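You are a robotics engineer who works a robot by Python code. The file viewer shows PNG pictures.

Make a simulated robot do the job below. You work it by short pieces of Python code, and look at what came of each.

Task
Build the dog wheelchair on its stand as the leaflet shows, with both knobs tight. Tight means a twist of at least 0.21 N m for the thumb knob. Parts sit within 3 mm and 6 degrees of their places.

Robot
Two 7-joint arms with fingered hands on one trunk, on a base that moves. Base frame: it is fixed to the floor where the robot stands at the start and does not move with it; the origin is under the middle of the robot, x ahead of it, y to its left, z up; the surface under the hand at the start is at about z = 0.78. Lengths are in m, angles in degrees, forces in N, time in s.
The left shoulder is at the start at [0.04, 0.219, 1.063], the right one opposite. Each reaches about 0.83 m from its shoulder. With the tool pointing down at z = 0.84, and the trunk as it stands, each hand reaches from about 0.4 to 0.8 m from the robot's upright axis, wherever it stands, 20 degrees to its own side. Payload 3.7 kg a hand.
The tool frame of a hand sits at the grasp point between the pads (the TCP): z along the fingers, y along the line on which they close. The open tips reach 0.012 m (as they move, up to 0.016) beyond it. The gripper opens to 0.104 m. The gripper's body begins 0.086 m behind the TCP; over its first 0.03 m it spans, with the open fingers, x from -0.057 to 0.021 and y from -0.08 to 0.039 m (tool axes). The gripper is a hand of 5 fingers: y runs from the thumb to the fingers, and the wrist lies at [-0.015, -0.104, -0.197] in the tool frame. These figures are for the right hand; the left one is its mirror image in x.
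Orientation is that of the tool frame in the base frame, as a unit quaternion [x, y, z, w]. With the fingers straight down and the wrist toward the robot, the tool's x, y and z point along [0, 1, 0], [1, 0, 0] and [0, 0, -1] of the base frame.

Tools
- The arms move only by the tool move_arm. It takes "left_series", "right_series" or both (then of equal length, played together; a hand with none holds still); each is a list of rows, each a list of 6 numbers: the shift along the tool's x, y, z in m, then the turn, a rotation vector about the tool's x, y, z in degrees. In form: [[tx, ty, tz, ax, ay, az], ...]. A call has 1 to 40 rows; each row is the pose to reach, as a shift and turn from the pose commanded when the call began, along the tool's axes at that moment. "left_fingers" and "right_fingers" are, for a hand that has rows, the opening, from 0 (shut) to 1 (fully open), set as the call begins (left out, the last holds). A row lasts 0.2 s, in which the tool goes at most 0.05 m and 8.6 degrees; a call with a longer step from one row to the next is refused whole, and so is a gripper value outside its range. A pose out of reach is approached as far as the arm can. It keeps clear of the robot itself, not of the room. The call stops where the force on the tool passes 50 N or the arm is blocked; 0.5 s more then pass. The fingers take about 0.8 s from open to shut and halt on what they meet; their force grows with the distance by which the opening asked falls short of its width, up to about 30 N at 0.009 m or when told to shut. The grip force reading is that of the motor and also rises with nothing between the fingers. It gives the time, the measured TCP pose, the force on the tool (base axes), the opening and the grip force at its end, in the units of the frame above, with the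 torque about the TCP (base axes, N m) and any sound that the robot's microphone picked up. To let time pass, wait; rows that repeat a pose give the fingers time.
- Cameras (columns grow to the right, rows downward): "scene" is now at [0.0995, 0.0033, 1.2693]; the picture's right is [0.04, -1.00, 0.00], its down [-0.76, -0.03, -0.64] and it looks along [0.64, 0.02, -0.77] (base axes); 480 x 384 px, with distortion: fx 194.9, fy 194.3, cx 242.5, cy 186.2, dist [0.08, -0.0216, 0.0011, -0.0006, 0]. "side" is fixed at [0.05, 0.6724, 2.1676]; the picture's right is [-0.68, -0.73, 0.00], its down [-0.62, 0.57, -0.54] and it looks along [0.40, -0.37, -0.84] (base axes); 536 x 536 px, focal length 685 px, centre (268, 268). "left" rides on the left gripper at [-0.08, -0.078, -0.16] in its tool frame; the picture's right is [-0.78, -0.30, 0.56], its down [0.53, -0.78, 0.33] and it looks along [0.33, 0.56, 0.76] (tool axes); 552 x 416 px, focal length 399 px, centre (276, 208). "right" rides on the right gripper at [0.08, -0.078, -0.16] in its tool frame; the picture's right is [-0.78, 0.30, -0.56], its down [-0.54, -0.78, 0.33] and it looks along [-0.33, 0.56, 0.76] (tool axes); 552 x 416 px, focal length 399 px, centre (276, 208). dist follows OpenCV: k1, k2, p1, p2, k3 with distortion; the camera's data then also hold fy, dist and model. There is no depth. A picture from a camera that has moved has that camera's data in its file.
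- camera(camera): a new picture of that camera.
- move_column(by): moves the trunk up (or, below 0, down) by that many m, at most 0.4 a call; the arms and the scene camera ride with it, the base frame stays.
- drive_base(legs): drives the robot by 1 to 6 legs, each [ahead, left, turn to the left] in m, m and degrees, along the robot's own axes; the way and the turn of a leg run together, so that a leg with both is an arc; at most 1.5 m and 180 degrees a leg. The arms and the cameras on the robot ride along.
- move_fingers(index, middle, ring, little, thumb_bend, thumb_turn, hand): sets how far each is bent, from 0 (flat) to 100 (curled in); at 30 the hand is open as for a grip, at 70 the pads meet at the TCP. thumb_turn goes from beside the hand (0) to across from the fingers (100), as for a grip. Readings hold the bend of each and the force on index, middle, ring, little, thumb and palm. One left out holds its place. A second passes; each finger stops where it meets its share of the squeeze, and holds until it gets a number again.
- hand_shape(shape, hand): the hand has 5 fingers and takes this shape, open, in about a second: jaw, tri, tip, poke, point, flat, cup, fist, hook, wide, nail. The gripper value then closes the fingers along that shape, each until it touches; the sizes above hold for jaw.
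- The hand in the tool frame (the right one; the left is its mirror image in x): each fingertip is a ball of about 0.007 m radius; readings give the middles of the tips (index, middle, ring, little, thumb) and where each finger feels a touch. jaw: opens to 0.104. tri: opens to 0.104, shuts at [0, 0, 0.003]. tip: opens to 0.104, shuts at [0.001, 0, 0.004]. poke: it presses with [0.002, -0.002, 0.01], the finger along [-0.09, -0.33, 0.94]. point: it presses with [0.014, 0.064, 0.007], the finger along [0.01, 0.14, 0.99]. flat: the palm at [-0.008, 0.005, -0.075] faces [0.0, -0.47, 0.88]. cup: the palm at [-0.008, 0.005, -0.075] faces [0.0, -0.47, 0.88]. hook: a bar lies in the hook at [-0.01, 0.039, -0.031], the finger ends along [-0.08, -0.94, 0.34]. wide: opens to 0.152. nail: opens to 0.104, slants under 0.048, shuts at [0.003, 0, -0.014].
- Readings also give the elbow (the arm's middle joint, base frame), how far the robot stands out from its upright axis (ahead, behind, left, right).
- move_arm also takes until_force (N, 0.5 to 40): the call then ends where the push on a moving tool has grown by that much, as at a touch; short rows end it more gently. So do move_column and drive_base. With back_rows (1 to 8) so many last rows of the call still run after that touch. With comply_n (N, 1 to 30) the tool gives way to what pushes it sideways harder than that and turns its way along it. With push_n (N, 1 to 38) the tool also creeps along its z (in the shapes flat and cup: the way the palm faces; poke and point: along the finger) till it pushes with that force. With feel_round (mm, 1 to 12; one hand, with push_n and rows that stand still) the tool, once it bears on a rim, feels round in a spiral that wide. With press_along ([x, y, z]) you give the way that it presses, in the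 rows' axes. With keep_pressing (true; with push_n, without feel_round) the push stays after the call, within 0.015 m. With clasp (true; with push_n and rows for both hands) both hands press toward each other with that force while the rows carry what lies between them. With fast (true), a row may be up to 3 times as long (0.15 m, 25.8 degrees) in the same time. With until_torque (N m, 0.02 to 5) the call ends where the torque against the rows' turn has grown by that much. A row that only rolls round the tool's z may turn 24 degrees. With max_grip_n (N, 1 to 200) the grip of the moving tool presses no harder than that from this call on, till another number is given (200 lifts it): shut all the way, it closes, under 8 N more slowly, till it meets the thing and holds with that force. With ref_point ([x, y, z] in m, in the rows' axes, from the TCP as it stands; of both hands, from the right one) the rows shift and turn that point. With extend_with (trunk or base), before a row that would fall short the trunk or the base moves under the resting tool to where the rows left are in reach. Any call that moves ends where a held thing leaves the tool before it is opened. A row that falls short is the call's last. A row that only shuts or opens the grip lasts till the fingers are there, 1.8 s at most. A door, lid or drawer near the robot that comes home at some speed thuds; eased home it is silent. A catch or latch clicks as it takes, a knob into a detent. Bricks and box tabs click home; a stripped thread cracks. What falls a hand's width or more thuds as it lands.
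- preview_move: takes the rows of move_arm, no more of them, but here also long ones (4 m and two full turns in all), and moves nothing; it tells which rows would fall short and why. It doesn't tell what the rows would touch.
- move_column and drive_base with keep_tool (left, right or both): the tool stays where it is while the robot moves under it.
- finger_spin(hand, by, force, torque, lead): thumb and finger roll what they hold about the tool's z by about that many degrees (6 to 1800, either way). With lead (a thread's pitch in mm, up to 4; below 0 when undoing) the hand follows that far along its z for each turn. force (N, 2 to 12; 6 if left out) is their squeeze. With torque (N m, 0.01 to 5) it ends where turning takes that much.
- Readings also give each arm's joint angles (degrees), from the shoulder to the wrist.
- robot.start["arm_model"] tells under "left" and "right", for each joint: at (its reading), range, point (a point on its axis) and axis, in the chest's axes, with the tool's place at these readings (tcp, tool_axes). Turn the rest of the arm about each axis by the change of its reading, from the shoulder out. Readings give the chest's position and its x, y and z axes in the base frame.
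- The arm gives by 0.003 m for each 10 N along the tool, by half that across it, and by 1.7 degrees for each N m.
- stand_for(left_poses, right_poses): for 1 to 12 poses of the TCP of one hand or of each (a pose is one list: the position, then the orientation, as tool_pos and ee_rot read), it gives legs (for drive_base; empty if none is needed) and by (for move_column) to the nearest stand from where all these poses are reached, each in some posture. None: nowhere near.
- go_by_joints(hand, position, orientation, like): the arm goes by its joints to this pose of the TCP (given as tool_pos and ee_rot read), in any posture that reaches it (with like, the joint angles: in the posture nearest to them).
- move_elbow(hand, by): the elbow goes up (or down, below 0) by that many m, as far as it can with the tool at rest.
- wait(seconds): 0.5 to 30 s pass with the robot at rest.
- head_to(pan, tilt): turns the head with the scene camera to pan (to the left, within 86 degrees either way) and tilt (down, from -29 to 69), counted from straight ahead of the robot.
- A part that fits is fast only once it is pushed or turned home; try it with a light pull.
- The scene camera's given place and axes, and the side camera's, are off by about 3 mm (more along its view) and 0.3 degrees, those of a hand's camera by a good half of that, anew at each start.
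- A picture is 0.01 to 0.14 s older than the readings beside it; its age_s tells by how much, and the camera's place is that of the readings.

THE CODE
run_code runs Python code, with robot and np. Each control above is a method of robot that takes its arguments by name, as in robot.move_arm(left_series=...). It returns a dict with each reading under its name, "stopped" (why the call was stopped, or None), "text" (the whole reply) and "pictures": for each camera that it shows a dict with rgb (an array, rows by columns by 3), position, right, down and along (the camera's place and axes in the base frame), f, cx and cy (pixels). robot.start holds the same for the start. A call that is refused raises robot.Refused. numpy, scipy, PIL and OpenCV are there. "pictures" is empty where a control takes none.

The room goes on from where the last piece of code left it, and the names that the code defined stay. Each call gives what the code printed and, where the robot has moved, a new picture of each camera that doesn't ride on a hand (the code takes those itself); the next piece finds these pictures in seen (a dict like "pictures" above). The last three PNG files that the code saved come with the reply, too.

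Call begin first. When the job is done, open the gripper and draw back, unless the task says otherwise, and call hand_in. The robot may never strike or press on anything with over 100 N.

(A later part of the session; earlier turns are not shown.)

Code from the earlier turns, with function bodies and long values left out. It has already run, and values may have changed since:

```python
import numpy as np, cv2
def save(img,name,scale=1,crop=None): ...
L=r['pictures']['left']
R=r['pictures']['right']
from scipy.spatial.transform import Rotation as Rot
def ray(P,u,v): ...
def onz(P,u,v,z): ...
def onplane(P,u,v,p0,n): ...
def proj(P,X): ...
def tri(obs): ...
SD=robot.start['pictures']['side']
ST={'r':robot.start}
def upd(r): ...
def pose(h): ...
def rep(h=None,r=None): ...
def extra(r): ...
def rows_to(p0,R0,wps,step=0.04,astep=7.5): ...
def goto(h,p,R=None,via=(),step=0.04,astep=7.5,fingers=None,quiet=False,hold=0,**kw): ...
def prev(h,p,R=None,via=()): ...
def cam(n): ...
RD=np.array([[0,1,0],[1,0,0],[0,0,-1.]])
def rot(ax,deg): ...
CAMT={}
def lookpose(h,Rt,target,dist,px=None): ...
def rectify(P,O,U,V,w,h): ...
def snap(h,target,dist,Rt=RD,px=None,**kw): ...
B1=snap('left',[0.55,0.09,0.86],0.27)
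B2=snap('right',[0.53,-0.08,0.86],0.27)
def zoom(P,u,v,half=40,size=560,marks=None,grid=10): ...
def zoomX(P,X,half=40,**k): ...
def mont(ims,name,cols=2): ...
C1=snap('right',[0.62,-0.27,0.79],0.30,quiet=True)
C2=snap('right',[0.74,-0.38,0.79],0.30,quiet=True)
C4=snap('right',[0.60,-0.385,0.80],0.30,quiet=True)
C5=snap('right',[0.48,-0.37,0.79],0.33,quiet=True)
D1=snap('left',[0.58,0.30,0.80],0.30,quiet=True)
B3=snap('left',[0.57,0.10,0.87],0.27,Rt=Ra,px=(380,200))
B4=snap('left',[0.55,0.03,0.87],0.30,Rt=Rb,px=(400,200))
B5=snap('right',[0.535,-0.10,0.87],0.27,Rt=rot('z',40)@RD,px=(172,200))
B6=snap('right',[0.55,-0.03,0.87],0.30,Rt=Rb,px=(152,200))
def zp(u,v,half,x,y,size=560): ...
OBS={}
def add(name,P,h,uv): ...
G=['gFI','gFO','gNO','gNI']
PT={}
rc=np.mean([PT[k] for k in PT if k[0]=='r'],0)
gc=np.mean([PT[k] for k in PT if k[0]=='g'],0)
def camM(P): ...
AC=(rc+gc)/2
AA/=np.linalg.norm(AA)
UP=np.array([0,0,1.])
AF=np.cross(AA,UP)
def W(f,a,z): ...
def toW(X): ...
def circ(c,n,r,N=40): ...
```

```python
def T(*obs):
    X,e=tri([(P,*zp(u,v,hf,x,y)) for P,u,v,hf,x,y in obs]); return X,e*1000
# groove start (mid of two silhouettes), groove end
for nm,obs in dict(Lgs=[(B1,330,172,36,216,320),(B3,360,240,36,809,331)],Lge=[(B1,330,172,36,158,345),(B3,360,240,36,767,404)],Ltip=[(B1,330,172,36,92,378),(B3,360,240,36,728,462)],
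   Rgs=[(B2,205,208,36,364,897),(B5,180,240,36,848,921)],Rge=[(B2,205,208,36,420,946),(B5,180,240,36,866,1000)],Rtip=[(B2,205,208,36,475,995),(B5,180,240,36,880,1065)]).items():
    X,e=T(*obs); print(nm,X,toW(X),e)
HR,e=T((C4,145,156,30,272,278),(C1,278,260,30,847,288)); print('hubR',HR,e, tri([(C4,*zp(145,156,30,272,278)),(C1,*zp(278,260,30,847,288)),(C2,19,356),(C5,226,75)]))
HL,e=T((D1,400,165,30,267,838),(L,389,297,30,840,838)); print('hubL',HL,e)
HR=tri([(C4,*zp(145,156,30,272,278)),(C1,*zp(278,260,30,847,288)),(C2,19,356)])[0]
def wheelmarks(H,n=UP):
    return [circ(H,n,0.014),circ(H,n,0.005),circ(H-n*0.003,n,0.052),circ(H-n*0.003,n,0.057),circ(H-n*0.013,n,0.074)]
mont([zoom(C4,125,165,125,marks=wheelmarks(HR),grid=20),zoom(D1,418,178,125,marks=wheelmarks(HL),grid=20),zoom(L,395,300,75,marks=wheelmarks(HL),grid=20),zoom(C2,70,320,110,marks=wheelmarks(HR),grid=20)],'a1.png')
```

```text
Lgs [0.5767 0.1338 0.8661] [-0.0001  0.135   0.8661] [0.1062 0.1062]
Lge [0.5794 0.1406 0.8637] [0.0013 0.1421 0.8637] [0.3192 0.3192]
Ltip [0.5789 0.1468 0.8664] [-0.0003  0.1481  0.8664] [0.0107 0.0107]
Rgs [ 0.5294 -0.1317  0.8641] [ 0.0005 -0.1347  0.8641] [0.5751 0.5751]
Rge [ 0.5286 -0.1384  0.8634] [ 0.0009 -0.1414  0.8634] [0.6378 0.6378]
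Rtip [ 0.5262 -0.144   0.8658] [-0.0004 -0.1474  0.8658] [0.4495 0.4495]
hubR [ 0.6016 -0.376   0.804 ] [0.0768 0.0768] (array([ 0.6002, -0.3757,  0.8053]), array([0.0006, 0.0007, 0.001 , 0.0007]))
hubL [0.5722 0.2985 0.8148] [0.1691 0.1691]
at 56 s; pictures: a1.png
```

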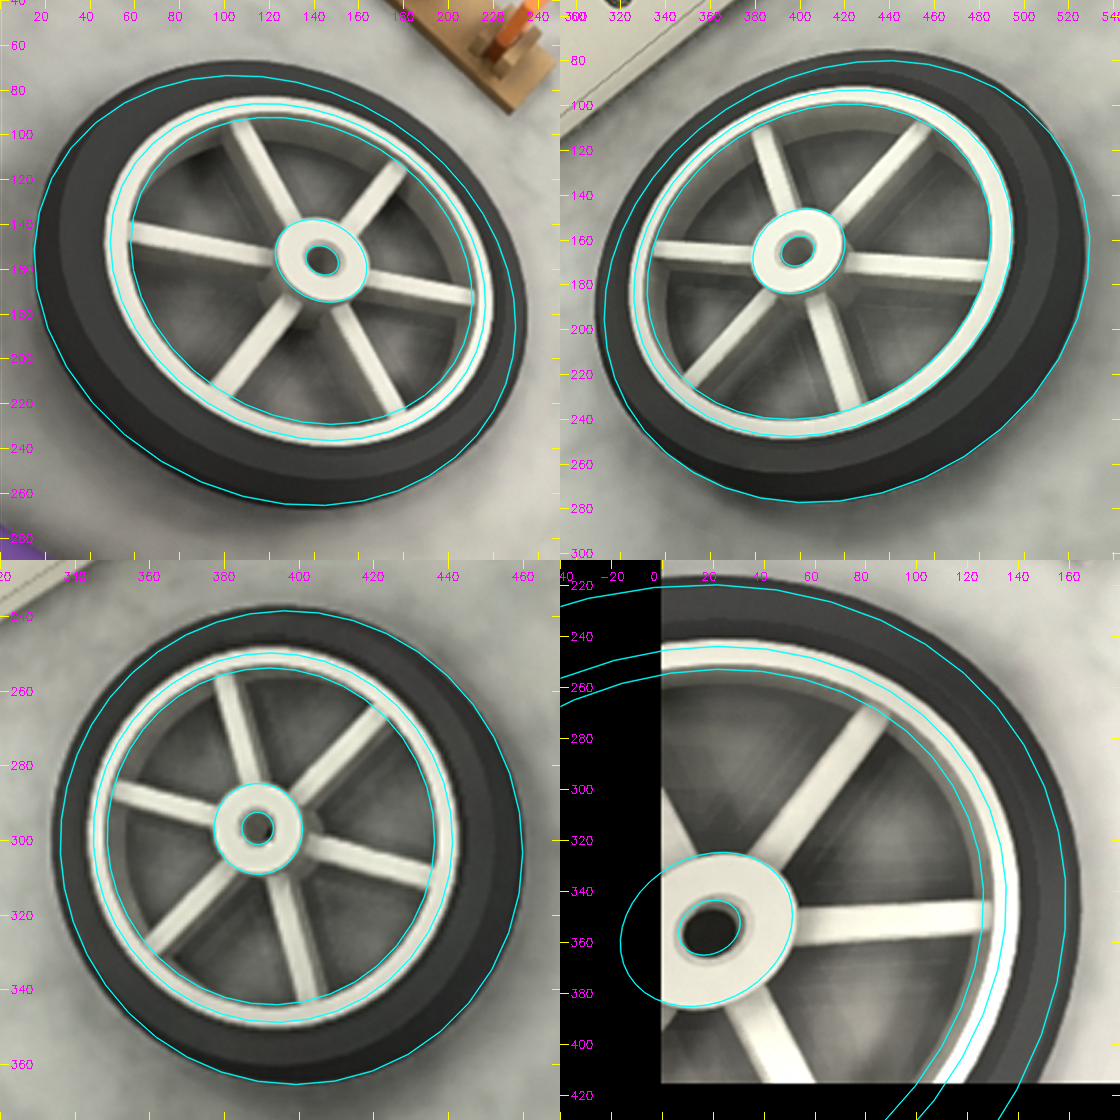

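```python
def fing(h,v,n=1,quiet=True,**kw):
    r=upd(robot.move_arm(**{h+'_series':[[0]*6]*n,h+'_fingers':float(v)},**kw))
    if not quiet: rep(h); extra(r)
    return r
def tips(h): return np.array(ST['r'][h+'_fingertips'])
def shape(h,s): return upd(robot.hand_shape(shape=s,hand=h))
ims=[]
for s in ('jaw','tri','tip','nail'):
    shape('right',s)
    for v in (1,0.5,0.33,0.2,0.05):
        r=fing('right',v)
        print(s,v,r['right_finger_gap'],r['right_bend'],np.round(tips('right')*1000).astype(int).tolist())
        if v==0.33: ims.append(cam('right')['rgb'])
mont(ims,'a1.png')
shape('right','jaw')
```

```text
jaw 1 0.1037 [30.0, 30.0, 30.0, 30.0, 30.0, 97.0] [[7, 58, 3], [-11, 59, 4], [-28, 59, 0], [-43, 56, -19], [0, -59, 2]]
jaw 0.5 0.0515 [50.0, 50.0, 49.0, 50.0, 51.0, 100.0] [[6, 33, 4], [-11, 33, 5], [-27, 34, 0], [-42, 36, -12], [0, -34, 3]]
jaw 0.33 0.0355 [57.0, 57.0, 57.0, 57.0, 55.0, 100.0] [[6, 24, 4], [-11, 24, 4], [-27, 25, 0], [-42, 27, -11], [-1, -26, 2]]
jaw 0.2 0.0199 [68.0, 64.0, 62.0, 62.0, 64.0, 100.0] [[6, 12, 2], [-11, 15, 3], [-27, 18, 0], [-42, 21, -11], [1, -11, 1]]
jaw 0.05 0.0054 [70.0, 69.0, 68.0, 68.0, 74.0, 100.0] [[6, 9, 3], [-11, 8, 3], [-27, 10, -1], [-42, 12, -12], [2, -4, 1]]
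tri 1 0.0978 [30.0, 30.0, 95.0, 96.0, 34.0, 97.0] [[9, 57, 4], [-8, 60, 5], [-25, -7, -54], [-36, -8, -62], [0, -60, 1]]
tri 0.5 0.0505 [50.0, 50.0, 95.0, 96.0, 51.0, 100.0] [[8, 33, 4], [-8, 33, 4], [-25, -7, -54], [-37, -9, -60], [0, -32, 3]]
tri 0.33 0.0326 [57.0, 57.0, 95.0, 96.0, 57.0, 100.0] [[9, 24, 4], [-9, 25, 4], [-25, -7, -54], [-36, -8, -61], [0, -25, 4]]
tri 0.2 0.0185 [62.0, 62.0, 95.0, 96.0, 63.0, 100.0] [[9, 17, 4], [-9, 17, 5], [-25, -7, -56], [-36, -8, -61], [0, -18, 4]]
tri 0.05 0.0074 [70.0, 70.0, 96.0, 97.0, 67.0, 100.0] [[8, 8, 3], [-8, 8, 2], [-25, -7, -57], [-36, -8, -63], [1, -5, 1]]
tip 1 0.094 [31.0, 93.0, 95.0, 96.0, 33.0, 97.0] [[1, 58, 3], [-9, -3, -47], [-25, -8, -55], [-38, -8, -62], [1, -59, 2]]
tip 0.5 0.0519 [50.0, 93.0, 95.0, 96.0, 50.0, 100.0] [[0, 33, 3], [-8, -4, -47], [-25, -8, -55], [-37, -8, -62], [-1, -34, 3]]
tip 0.33 0.0309 [59.0, 94.0, 95.0, 96.0, 58.0, 100.0] [[-1, 21, 4], [-9, -4, -48], [-25, -6, -56], [-37, -8, -62], [0, -23, 2]]
tip 0.2 0.0185 [65.0, 93.0, 95.0, 97.0, 63.0, 100.0] [[1, 14, 4], [-9, -4, -48], [-25, -6, -56], [-36, -8, -63], [0, -16, 2]]
tip 0.05 0.0069 [71.0, 95.0, 97.0, 98.0, 68.0, 100.0] [[2, 3, 2], [-8, -4, -50], [-25, -7, -58], [-37, -6, -64], [0, -6, 2]]
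nail 1 0.0968 [31.0, 93.0, 95.0, 96.0, 34.0, 98.0] [[0, 57, 3], [-9, -4, -47], [-25, -7, -55], [-36, -8, -62], [0, -59, 3]]
nail 0.5 0.0542 [60.0, 94.0, 96.0, 97.0, 38.0, 100.0] [[0, 28, -8], [-9, -4, -48], [-25, -7, -56], [-36, -8, -63], [0, -28, -10]]
nail 0.33 0.0331 [70.0, 93.0, 95.0, 96.0, 48.0, 100.0] [[2, 22, -14], [-9, -4, -48], [-25, -7, -56], [-36, -8, -62], [2, -24, -15]]
nail 0.2 0.0201 [72.0, 93.0, 95.0, 96.0, 50.0, 100.0] [[3, 16, -14], [-9, -4, -48], [-24, -8, -56], [-37, -8, -62], [2, -18, -14]]
nail 0.05 0.0058 [75.0, 93.0, 95.0, 97.0, 50.0, 100.0] [[4, 8, -15], [-9, -4, -47], [-25, -7, -57], [-37, -8, -62], [3, -11, -16]]
at 84 s; pictures: scene, side, a1.png
```

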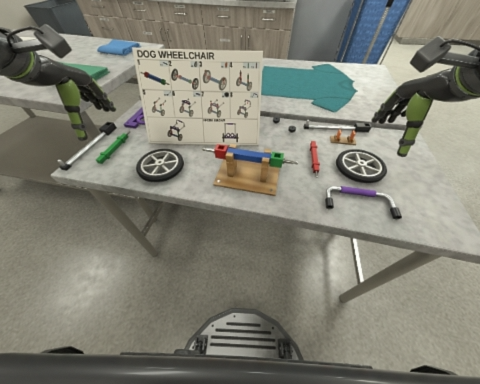

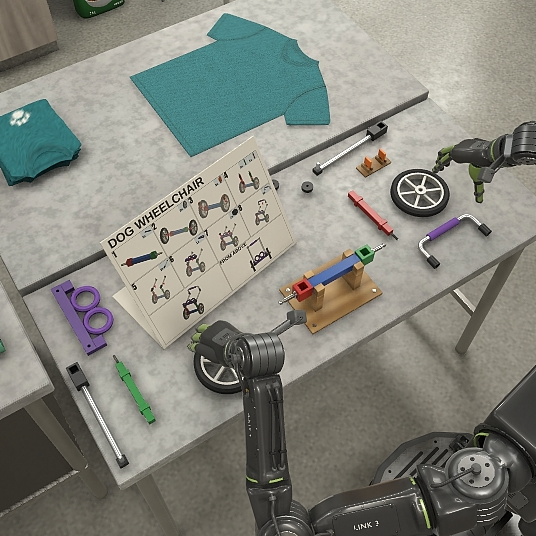

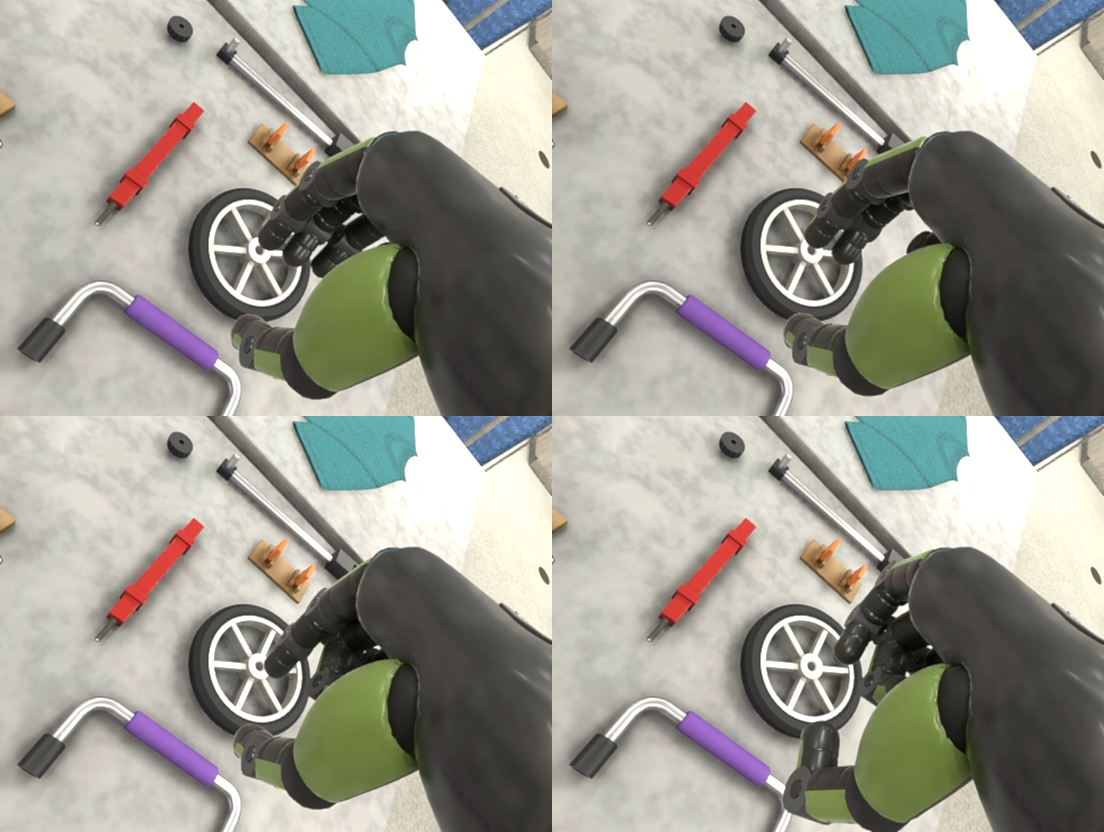

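```python
def fixR(M):
    U,_,Vt=np.linalg.svd(M); return U@Vt
shape('right','tri'); fing('right',0.22)
Rr=rot('z',-10)@rot('x',-20)@RD
goto('right',[0.52,-0.16,1.0],Rr)
p0,R0=pose('right')
Rl=rot('z',-30)@rot('x',-50)@RD
tgt=p0+R0@np.array([0,-0.01,-0.05])
p=lookpose('left',Rl,tgt,0.36,px=(390,190)); print(p)
prev('left',p,Rl)
```

```text
right pos [ 0.5177 -0.1606  0.9964] q [0.754, 0.633, -0.135, 0.112] F [0.5, 0.1, -0.1] M [0.0, -0.02, -0.02] gap 0.0214 grip 0.0 ff [0.0, 0.1, 0.0, 0.0, 0.1, 0.1] J [103.6, 29.1, -82.5, 99.2, 62.0, -110.0, 63.4]
>> right joints allow a turn about the tool's z of: [90.0, -130.0]
[0.5012 0.0355 1.1045]
every row is in reach
left fingertips at the last pose, as now bent (base frame): [[0.55, 0.001, 1.107], [0.556, 0.009, 1.094], [0.564, 0.021, 1.083], [0.573, 0.044, 1.084], [0.451, 0.063, 1.104]]
at 88 s; pictures: scene, side
```

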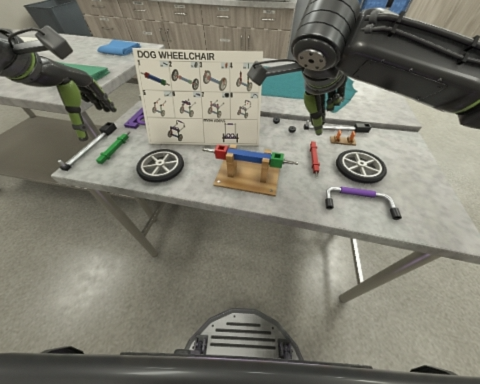

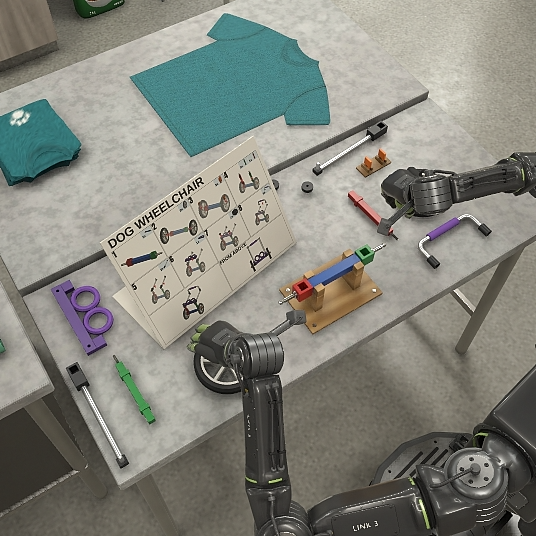

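```python
Rr=rot('z',-10)@rot('x',25)@RD
goto('right',[0.52,-0.16,1.0],Rr,quiet=True)
p0,R0=pose('right')
tgt=p0+R0@np.array([0,-0.02,-0.06])
p=lookpose('left',Rl,tgt,0.38,px=(390,190)); print(p)
goto('left',p,Rl)
def gridimg(a,x0,x1,y0,y1,step=10):
    a=a.copy(); h,w=a.shape[:2]; o=a.copy()
    for g in range(int(np.ceil(min(x0,x1)/step))*step,int(max(x0,x1))+1,step):
        x=int((g-x0)/(x1-x0)*w); cv2.line(o,(x,0),(x,h),(255,255,0),1); 
    for g in range(int(np.ceil(min(y0,y1)/step))*step,int(max(y0,y1))+1,step):
        y=int((g-y0)/(y1-y0)*h); cv2.line(o,(0,y),(w,y),(255,255,0),1)
    a=cv2.addWeighted(a,0.75,o,0.25,0)
    for g in range(int(np.ceil(min(x0,x1)/step))*step,int(max(x0,x1))+1,step):
        x=int((g-x0)/(x1-x0)*w); cv2.putText(a,str(g),(x-10,12),0,0.35,(255,0,255),1)
    for g in range(int(np.ceil(min(y0,y1)/step))*step,int(max(y0,y1))+1,step):
        y=int((g-y0)/(y1-y0)*h); cv2.putText(a,str(g),(2,y+4),0,0.35,(255,0,255),1)
    return a
def planeview(P,O,ex,ey,x0,x1,y0,y1,s=4,step=10):
    # x to the right, y downward (mm)
    w,h=int(abs(x1-x0)*s),int(abs(y1-y0)*s)
    a=rectify(P,np.array(O)+ex*x0/1000+ey*y1/1000,ex*(x1-x0)/1000,ey*(y0-y1)/1000,w,h)
    return gridimg(a,x0,x1,y0,y1,step)
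ims=[]
for s,v in (('tri',0.22),('tri',0.6),('jaw',0.18),('nail',0.3)):
    shape('right',s); fing('right',v); P=cam('left'); p0,R0=pose('right')
    ims.append(planeview(P,p0+R0[:,0]*0.004,R0[:,1],R0[:,2],90,-90,-130,30,s=3.2))
mont(ims,'a1.png'); save(P,'a2.png',2)
```

```text
[0.4842 0.013  1.1332]
left pos [0.484  0.0112 1.134 ] q [0.782, 0.457, -0.368, 0.211] F [-0.5, 0.6, 0.2] M [0.01, -0.02, 0.0] gap 0.1037 grip 0.0 ff [0.0, 0.1, 0.0, 0.0, 0.0, 0.2] J [81.3, 21.7, -31.5, 85.3, 92.1, -87.1, 48.0]
>> left joints allow a turn about the tool's z of: [100.0, -100.0]
at 105 s; pictures: scene, side, a1.png, a2.png
```

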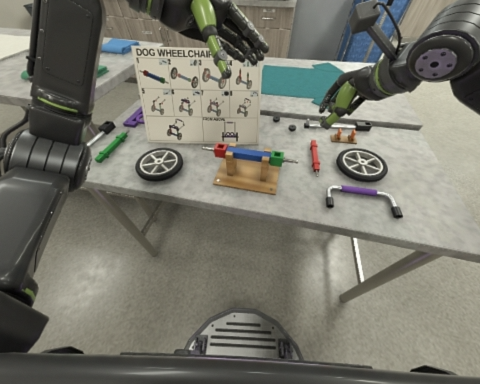

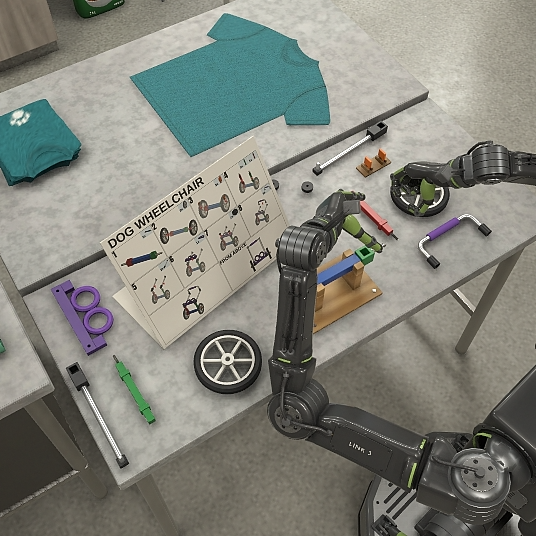

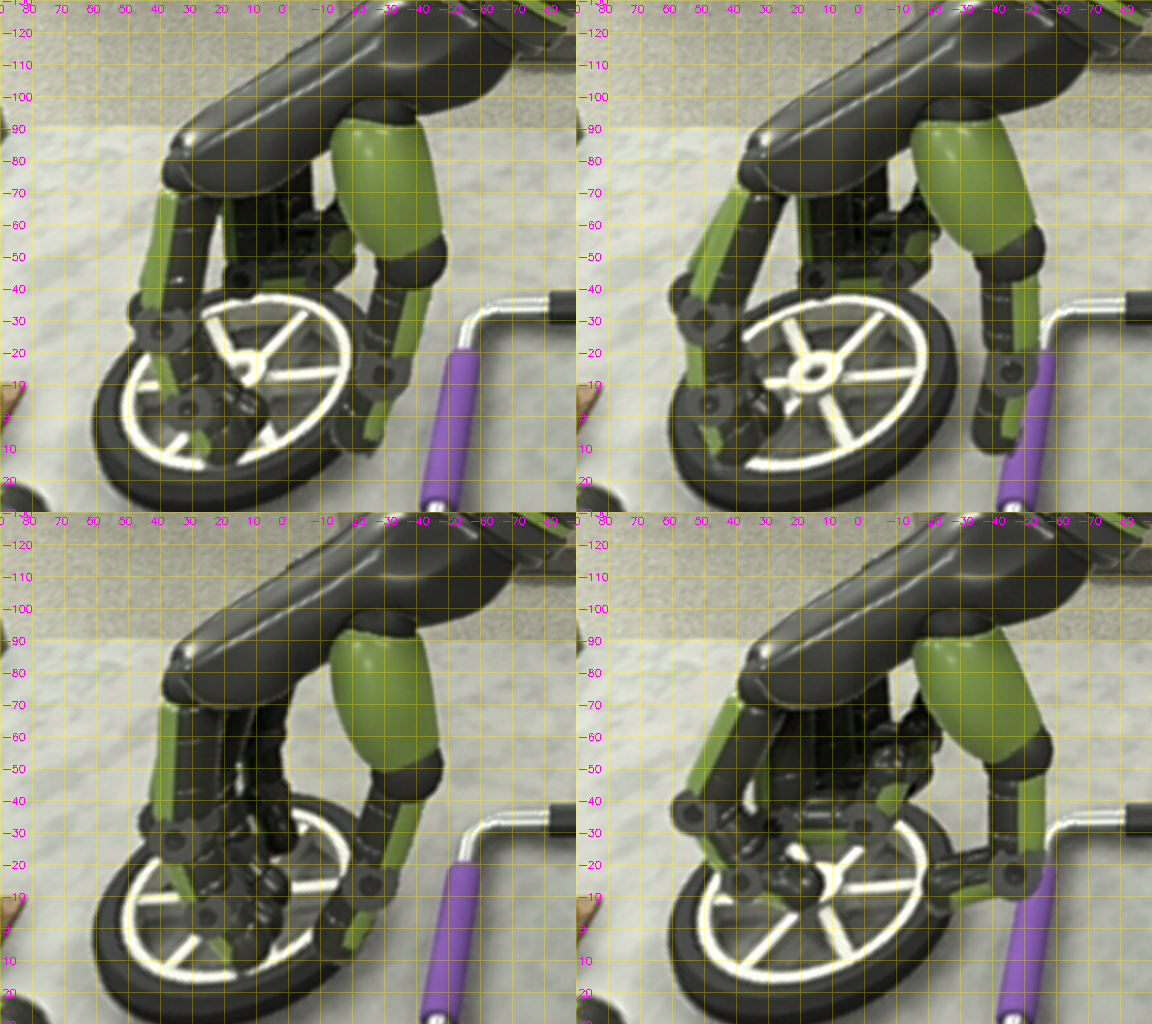

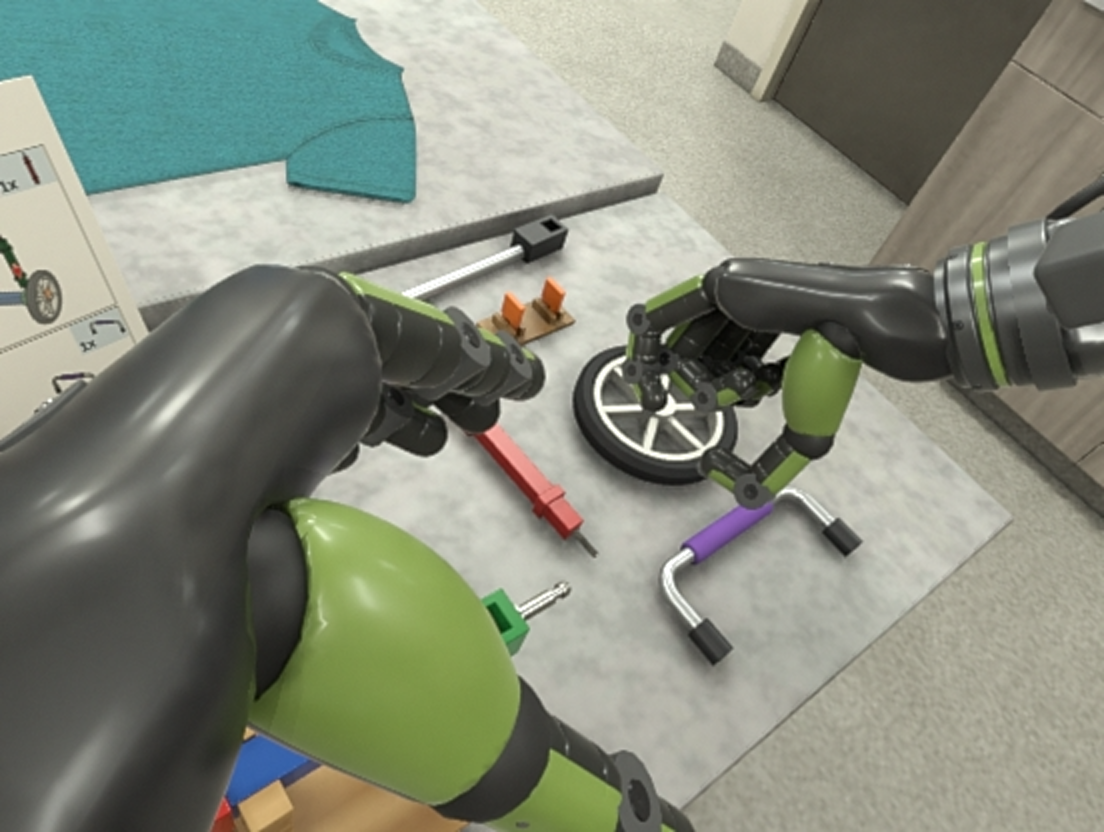

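```python
goto('left',[0.50,0.35,1.05],RD,quiet=True)
shape('right','tri'); fing('right',0.35)
goto('right',[0.50,-0.19,0.83],RD,via=[([0.50,-0.2,0.95],RD)])
r=goto('right',[0.50,-0.19,0.78],RD,step=0.003,until_force=2.0)
p0,R0=pose('right'); print('tip centres',(p0+tips('right')@R0.T))
goto('right',[0.50,-0.25,0.93],RD,via=[([0.50,-0.19,0.9],RD)],quiet=True)
ex=np.array([0,-1,0.]);ey=np.array([-1,0,0.])
a=planeview(C4,[0.6,-0.376,0.803],ex,ey,-90,90,-90,90,s=3.2)
b=planeview(D1,[0.58,0.30,0.803],ex,ey,-90,90,-90,90,s=3.2)
c=planeview(C1,[0.6,-0.376,0.803],ex,ey,-90,90,-90,90,s=3.2)
d=planeview(L,[0.58,0.30,0.803],ex,ey,-90,90,-90,90,s=3.2)
mont([a,b,c,d],'a1.png')
```

```text
right pos [ 0.4996 -0.1889  0.8284] q [0.707, 0.707, 0.002, 0.0] F [1.1, 0.2, -0.3] M [-0.02, 0.05, 0.02] gap 0.0369 grip 0.1 ff [0.1, 0.0, 0.0, 0.0, 0.1, 0.0] J [80.3, 52.5, -83.0, 117.0, 50.5, -76.1, 67.7]
>> right joints allow a turn about the tool's z of: [120.0, -210.0]
right pos [ 0.499  -0.1917  0.7921] q [0.708, 0.706, -0.001, 0.001] F [-0.2, -0.5, 0.5] M [-0.02, -0.04, 0.03] gap 0.0367 grip 0.0 ff [0.0, 0.0, 0.1, 0.1, 0.3, 0.0] J [76.9, 52.3, -86.1, 115.7, 45.6, -72.4, 69.6]
STOPPED stopped in row 15 (right hand): the force on the tool changed by as much as was asked; the commanded pose now lies on the row's line, as far along as the tool got
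>> right joints allow a turn about the tool's z of: [120.0, -210.0] | stopped in row 15 (right hand): the force on the tool changed by as much as was asked; the commanded pose now lies on the row's line, as far along as the tool got
tip centres [[ 0.5234 -0.183   0.7881]
 [ 0.5234 -0.2017  0.7881]
 [ 0.4927 -0.2159  0.8474]
 [ 0.4911 -0.2275  0.8545]
 [ 0.4731 -0.1923  0.7896]]
at 118 s; pictures: scene, side, a1.png
```

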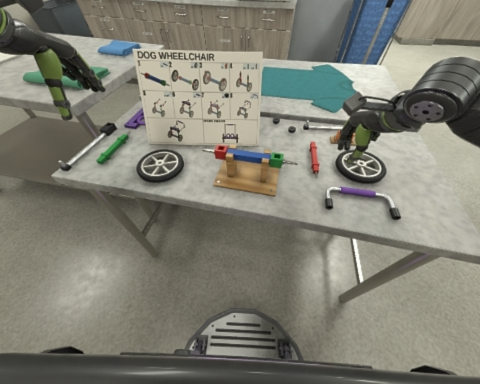

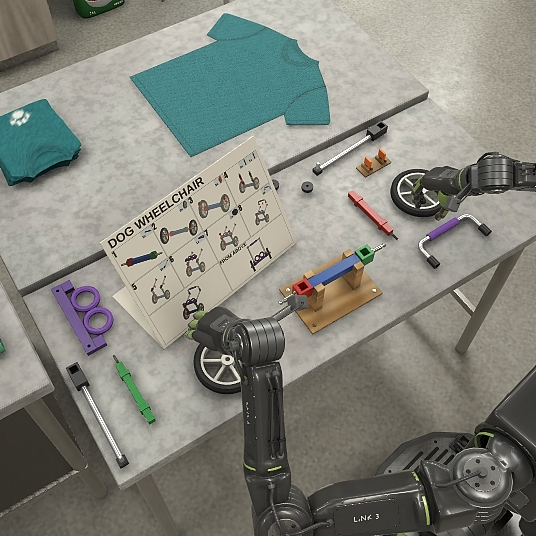

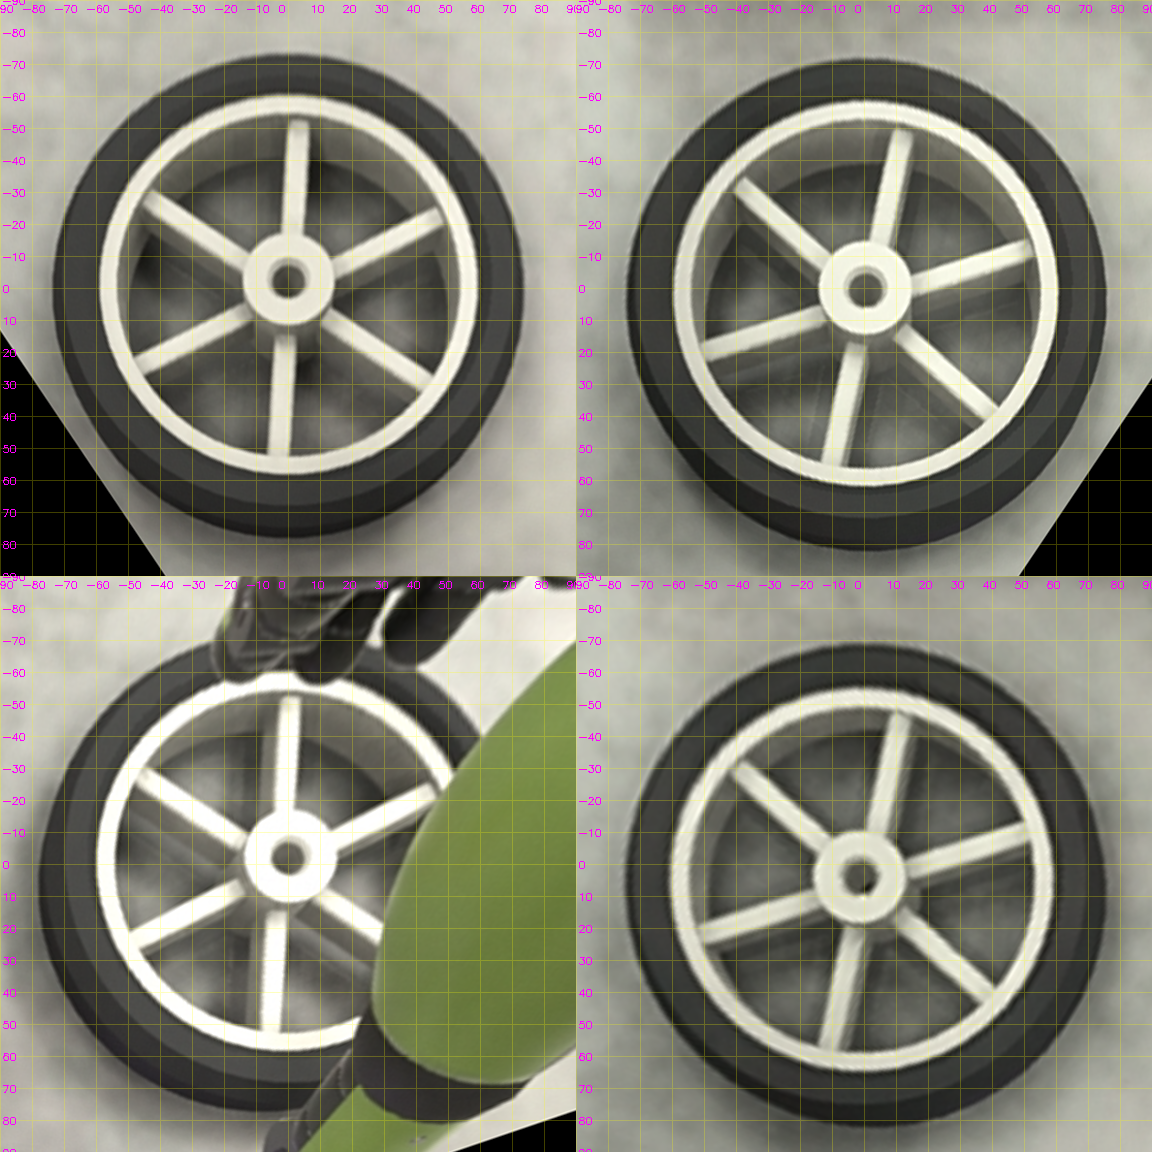

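```python
ZT=0.781
def dirv(deg): return np.array([np.cos(np.radians(deg)),np.sin(np.radians(deg)),0])
WR=np.array([0.6005,-0.376,0])
Rg=rot('z',-33)@RD
pg=WR+dirv(-33)*0.064+UP*0.7975
goto('right',pg+UP*0.05,Rg)
goto('right',pg+UP*0.025,Rg,quiet=True)
P=cam('right'); p0,R0=pose('right')
tp=p0+tips('right')@R0.T
print(tp)
a=planeview(P,[0.6,-0.376,0.803],ex,ey,-50,110,-130,30,s=3.5)
save(a,'a1.png'); save(P,'a2.png',2)
```

```text
right pos [ 0.6515 -0.4089  0.8477] q [0.879, 0.476, -0.001, -0.004] F [0.5, 0.2, 1.1] M [-0.01, -0.03, -0.02] gap 0.0367 grip 0.0 ff [0.0, 0.0, 0.0, 0.0, 0.0, 0.0] J [83.5, 46.6, -79.8, 65.0, 54.2, -70.6, 55.3]
>> right joints allow a turn about the tool's z of: [60.0, -70.0]
[[ 0.6807 -0.4173  0.8167]
 [ 0.6705 -0.4329  0.8168]
 [ 0.637  -0.4281  0.876 ]
 [ 0.6293 -0.4369  0.8831]
 [ 0.6334 -0.3977  0.8181]]
at 121 s; pictures: scene, side, a1.png, a2.png
```

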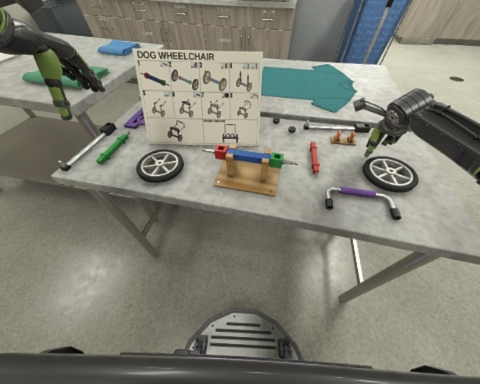

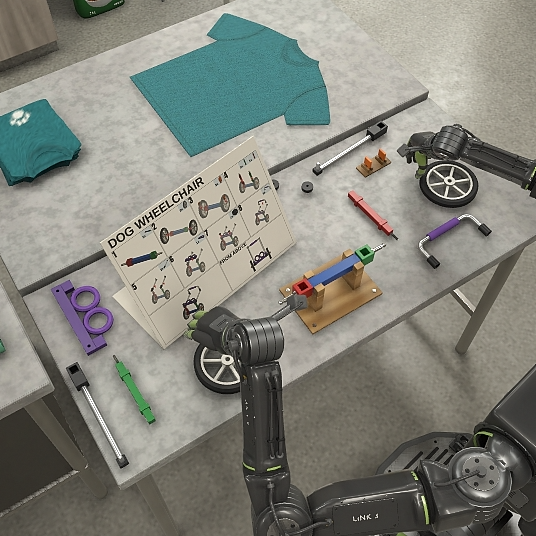

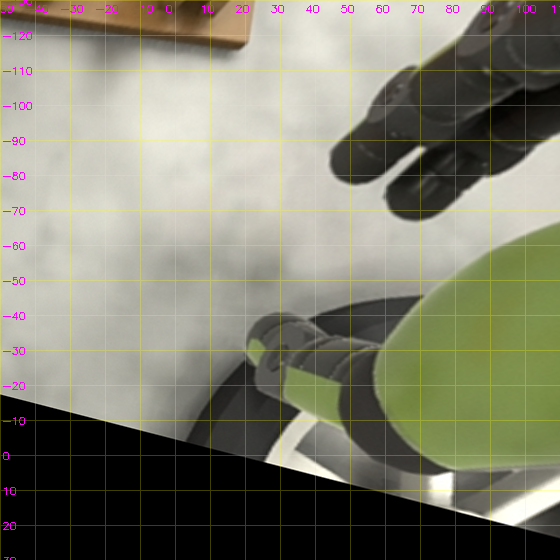

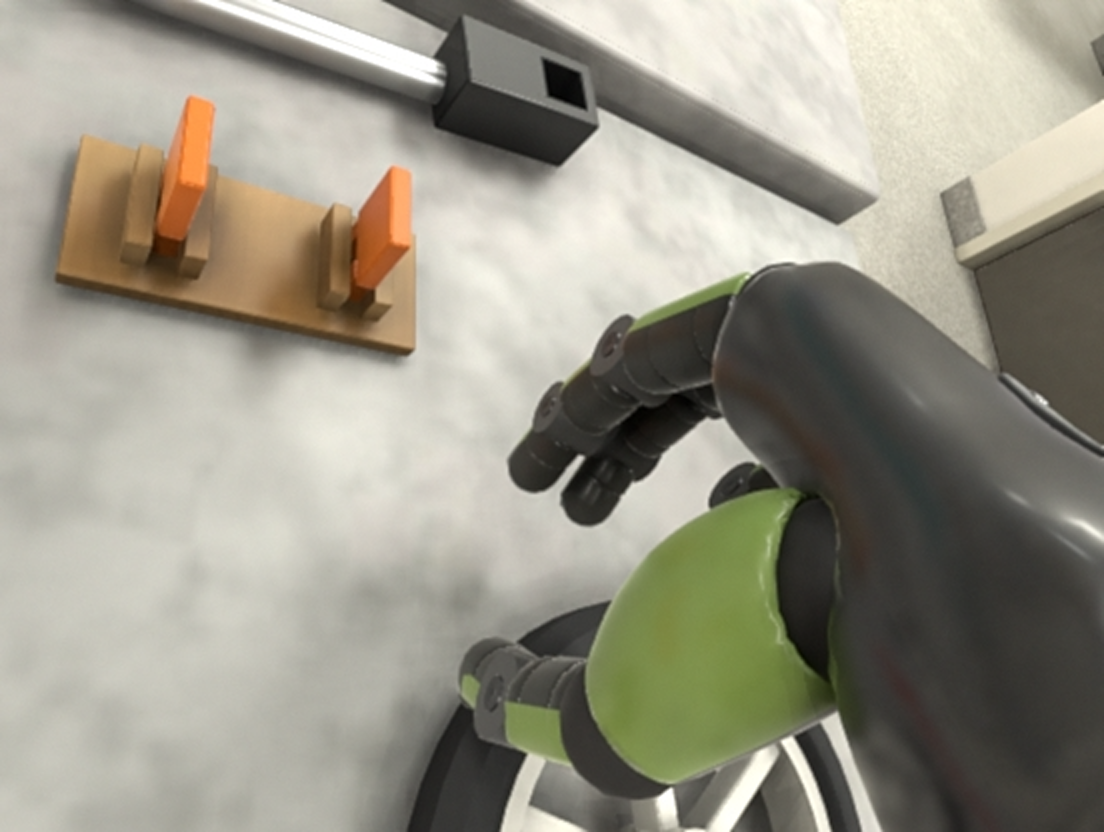

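```python
print(ST['r']['text'])
print(onz(seen['side'],449,185,0.806),onz(SD,420,191,0.806))
p0,R0=pose('right')
goto('right',p0+UP*0.10,None,step=0.02)
E1=snap('right',[0.57,-0.46,0.80],0.36,step=0.02)
save(E1,'a2.png',2)
save(planeview(E1,[0.57,-0.46,0.805],ex,ey,-120,120,-120,120,s=3.5),'a1.png')
```

```text
t: 121.1
left_tool_pos: [0.5028, 0.3498, 1.0501]
left_ee_rot: [0.71, 0.704, 0.0, 0.001]
left_force: [0.0, 0.1, 0.5]
left_moment: [0.0, -0.01, 0.0]
left_finger_gap: 0.1037
left_grip_force: 0.0
left_shape: jaw
left_bend: [30.0, 30.0, 30.0, 30.0, 30.0, 97.0]
left_finger forces: [0.1, 0.0, 0.1, 0.0, 0.1, 0.0]
left_fingertips: [[-0.0062, 0.0579, 0.0031], [0.0104, 0.0587, 0.0039], [0.0281, 0.0605, -0.0001], [0.0434, 0.0567, -0.0191], [0.0001, -0.0588, 0.0025]]
left_joint angles: [82.4, 58.7, -40.3, 98.1, 70.0, -101.4, 27.2]
left_elbow: [0.2154, 0.4815, 1.0462]
right_tool_pos: [0.6555, -0.4113, 0.8207]
right_ee_rot: [0.879, 0.476, -0.001, 0.002]
right_force: [-0.1, 0.0, 0.7]
right_moment: [-0.01, 0.03, 0.01]
right_finger_gap: 0.0367
right_grip_force: 0.0
right_shape: tri
right_bend: [56.0, 56.0, 95.0, 96.0, 56.0, 100.0]
right_finger forces: [0.0, 0.0, 0.0, 0.0, 0.0, 0.0]
right_fingertips: [[0.0088, 0.0244, 0.004], [-0.0099, 0.0244, 0.004], [-0.0244, -0.0062, -0.0552], [-0.036, -0.0078, -0.0623], [-0.0007, -0.0259, 0.0025]]
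right_joint angles: [80.7, 46.1, -80.0, 64.0, 52.3, -67.4, 56.6]
right_elbow: [0.2707, -0.4354, 1.0211]
right joints allow a turn about the tool's z of: [60.0, -70.0]
trunk travel left (down, up): [-0.289, 0.182]
robot x, y, heading: [-0.0002, 0.0058, -0.1]
stands out: [0.707, 0.401, 0.56, 0.501]
chest position: [0.0028, -0.0002, 1.055]
chest axes: [[1.0, 0.0, -0.0023], [0.0, 1.0, 0.0], [0.0023, 0.0, 1.0]]
head pan, tilt: [2.2, 49.8]
[ 0.56   -0.4335  0.806 ] [ 0.5977 -0.364   0.806 ]
right pos [ 0.6569 -0.4112  0.9201] q [0.879, 0.476, -0.001, 0.002] F [0.4, -0.8, -0.7] M [-0.02, 0.0, 0.03] gap 0.0367 grip 0.1 ff [0.0, 0.0, 0.0, 0.0, 0.1, 0.0] J [89.3, 45.3, -76.4, 63.1, 54.9, -77.2, 50.5]
>> right joints allow a turn about the tool's z of: [50.0, -70.0]
right pos [ 0.463  -0.5282  0.9495] q [0.706, 0.708, 0.002, 0.002] F [0.6, 0.2, -0.8] M [-0.01, 0.01, -0.02] gap 0.0367 grip 0.1 ff [0.1, 0.1, 0.1, 0.1, 0.0, 0.1] J [82.6, 86.9, -66.0, 89.7, 87.9, -69.3, 2.5]
>> right joints allow a turn about the tool's z of: [150.0, -80.0]
at 125 s; pictures: scene, side, a2.png, a1.png
```

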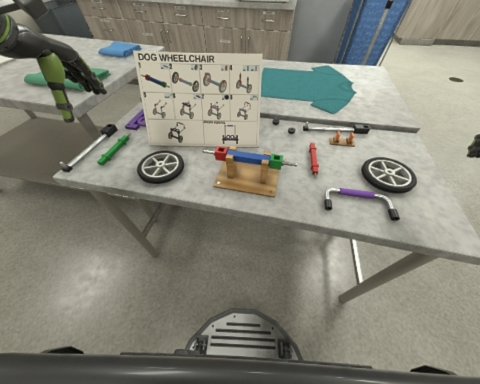

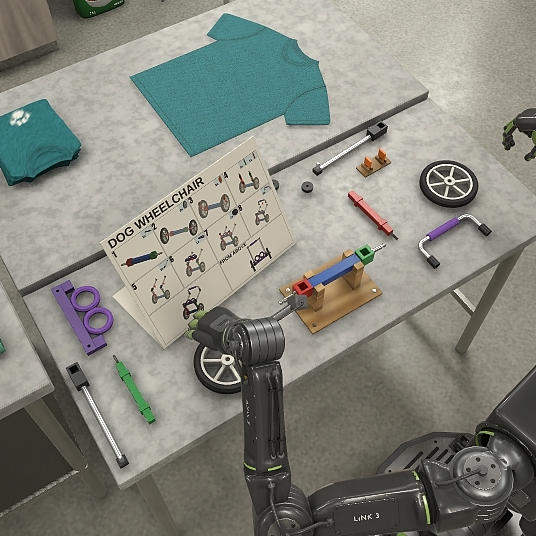

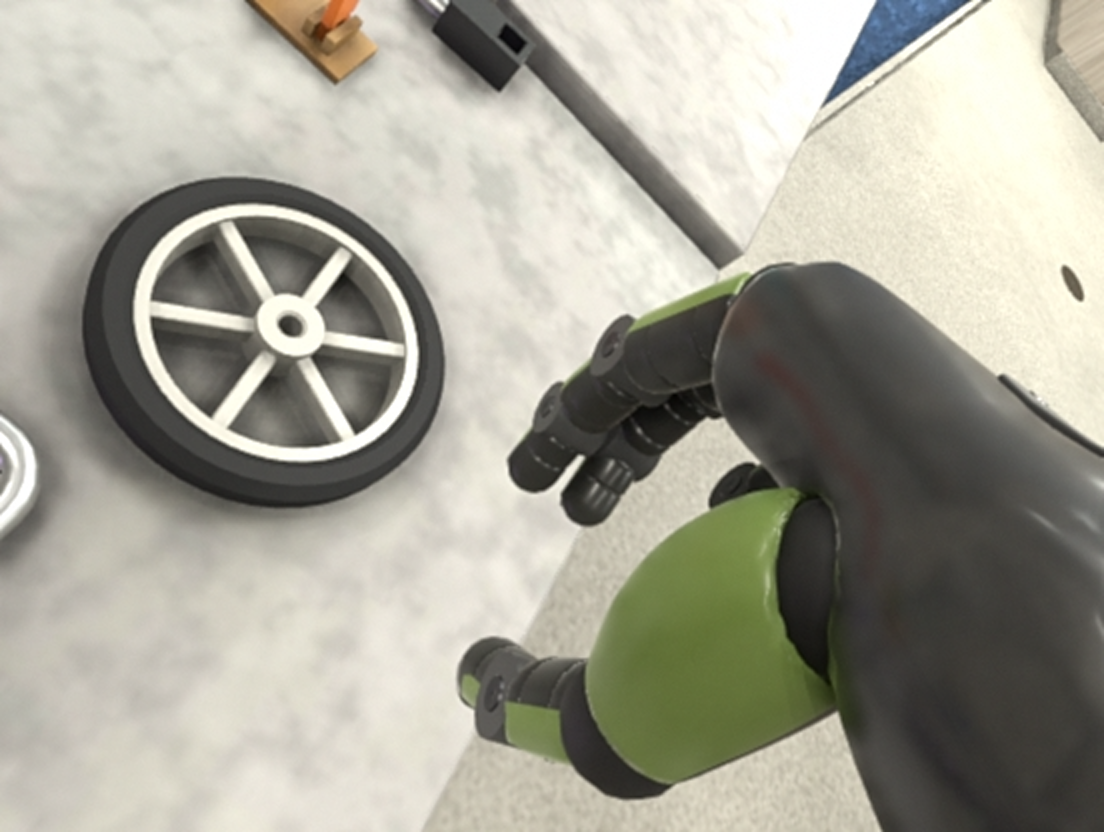

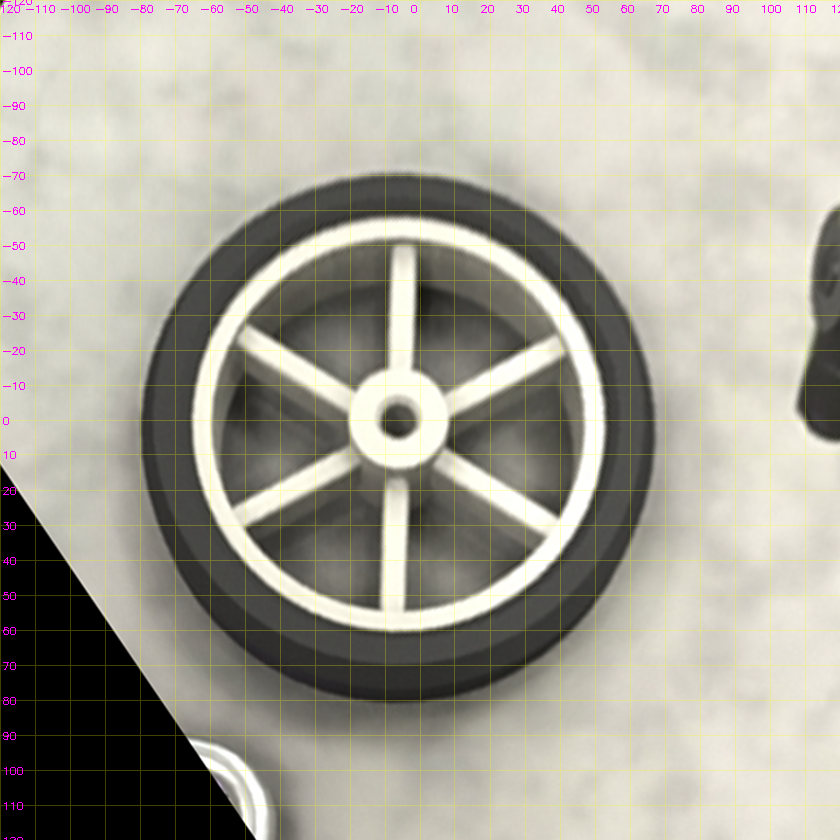

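```python
WR=np.array([0.569,-0.4538,0])
Rg=rot('z',-32)@RD
pg=WR+dirv(-32)*0.064+UP*0.7975
goto('right',pg+UP*0.12,Rg,step=0.025)
goto('right',pg+UP*0.03,Rg,step=0.012)
P=cam('right'); p0,R0=pose('right')
tp=p0+tips('right')@R0.T
print(tp)
save(planeview(P,[0.569,-0.4538,0.805],ex,ey,-80,100,-120,60,s=3.5),'a1.png')
```

```text
right pos [ 0.625  -0.4842  0.9163] q [0.875, 0.484, -0.002, -0.003] F [-0.2, 0.0, 0.0] M [-0.02, -0.01, 0.06] gap 0.0367 grip 0.1 ff [0.1, 0.0, 0.0, 0.1, 0.0, 0.0] J [86.1, 54.1, -72.3, 64.0, 57.5, -74.1, 41.7]
>> right joints allow a turn about the tool's z of: [60.0, -60.0]
right pos [ 0.6229 -0.4887  0.8285] q [0.875, 0.483, -0.001, 0.002] F [0.2, -0.2, 0.1] M [0.01, 0.0, -0.01] gap 0.0367 grip 0.2 ff [0.0, 0.0, 0.0, 0.0, 0.1, 0.1] J [75.6, 55.2, -72.7, 65.1, 54.2, -64.0, 46.4]
>> right joints allow a turn about the tool's z of: [60.0, -60.0]
[[ 0.6482 -0.4943  0.8245]
 [ 0.6383 -0.5101  0.8246]
 [ 0.6046 -0.5058  0.8838]
 [ 0.5971 -0.5147  0.8909]
 [ 0.6006 -0.4755  0.8259]]
at 129 s; pictures: scene, side, a1.png
```

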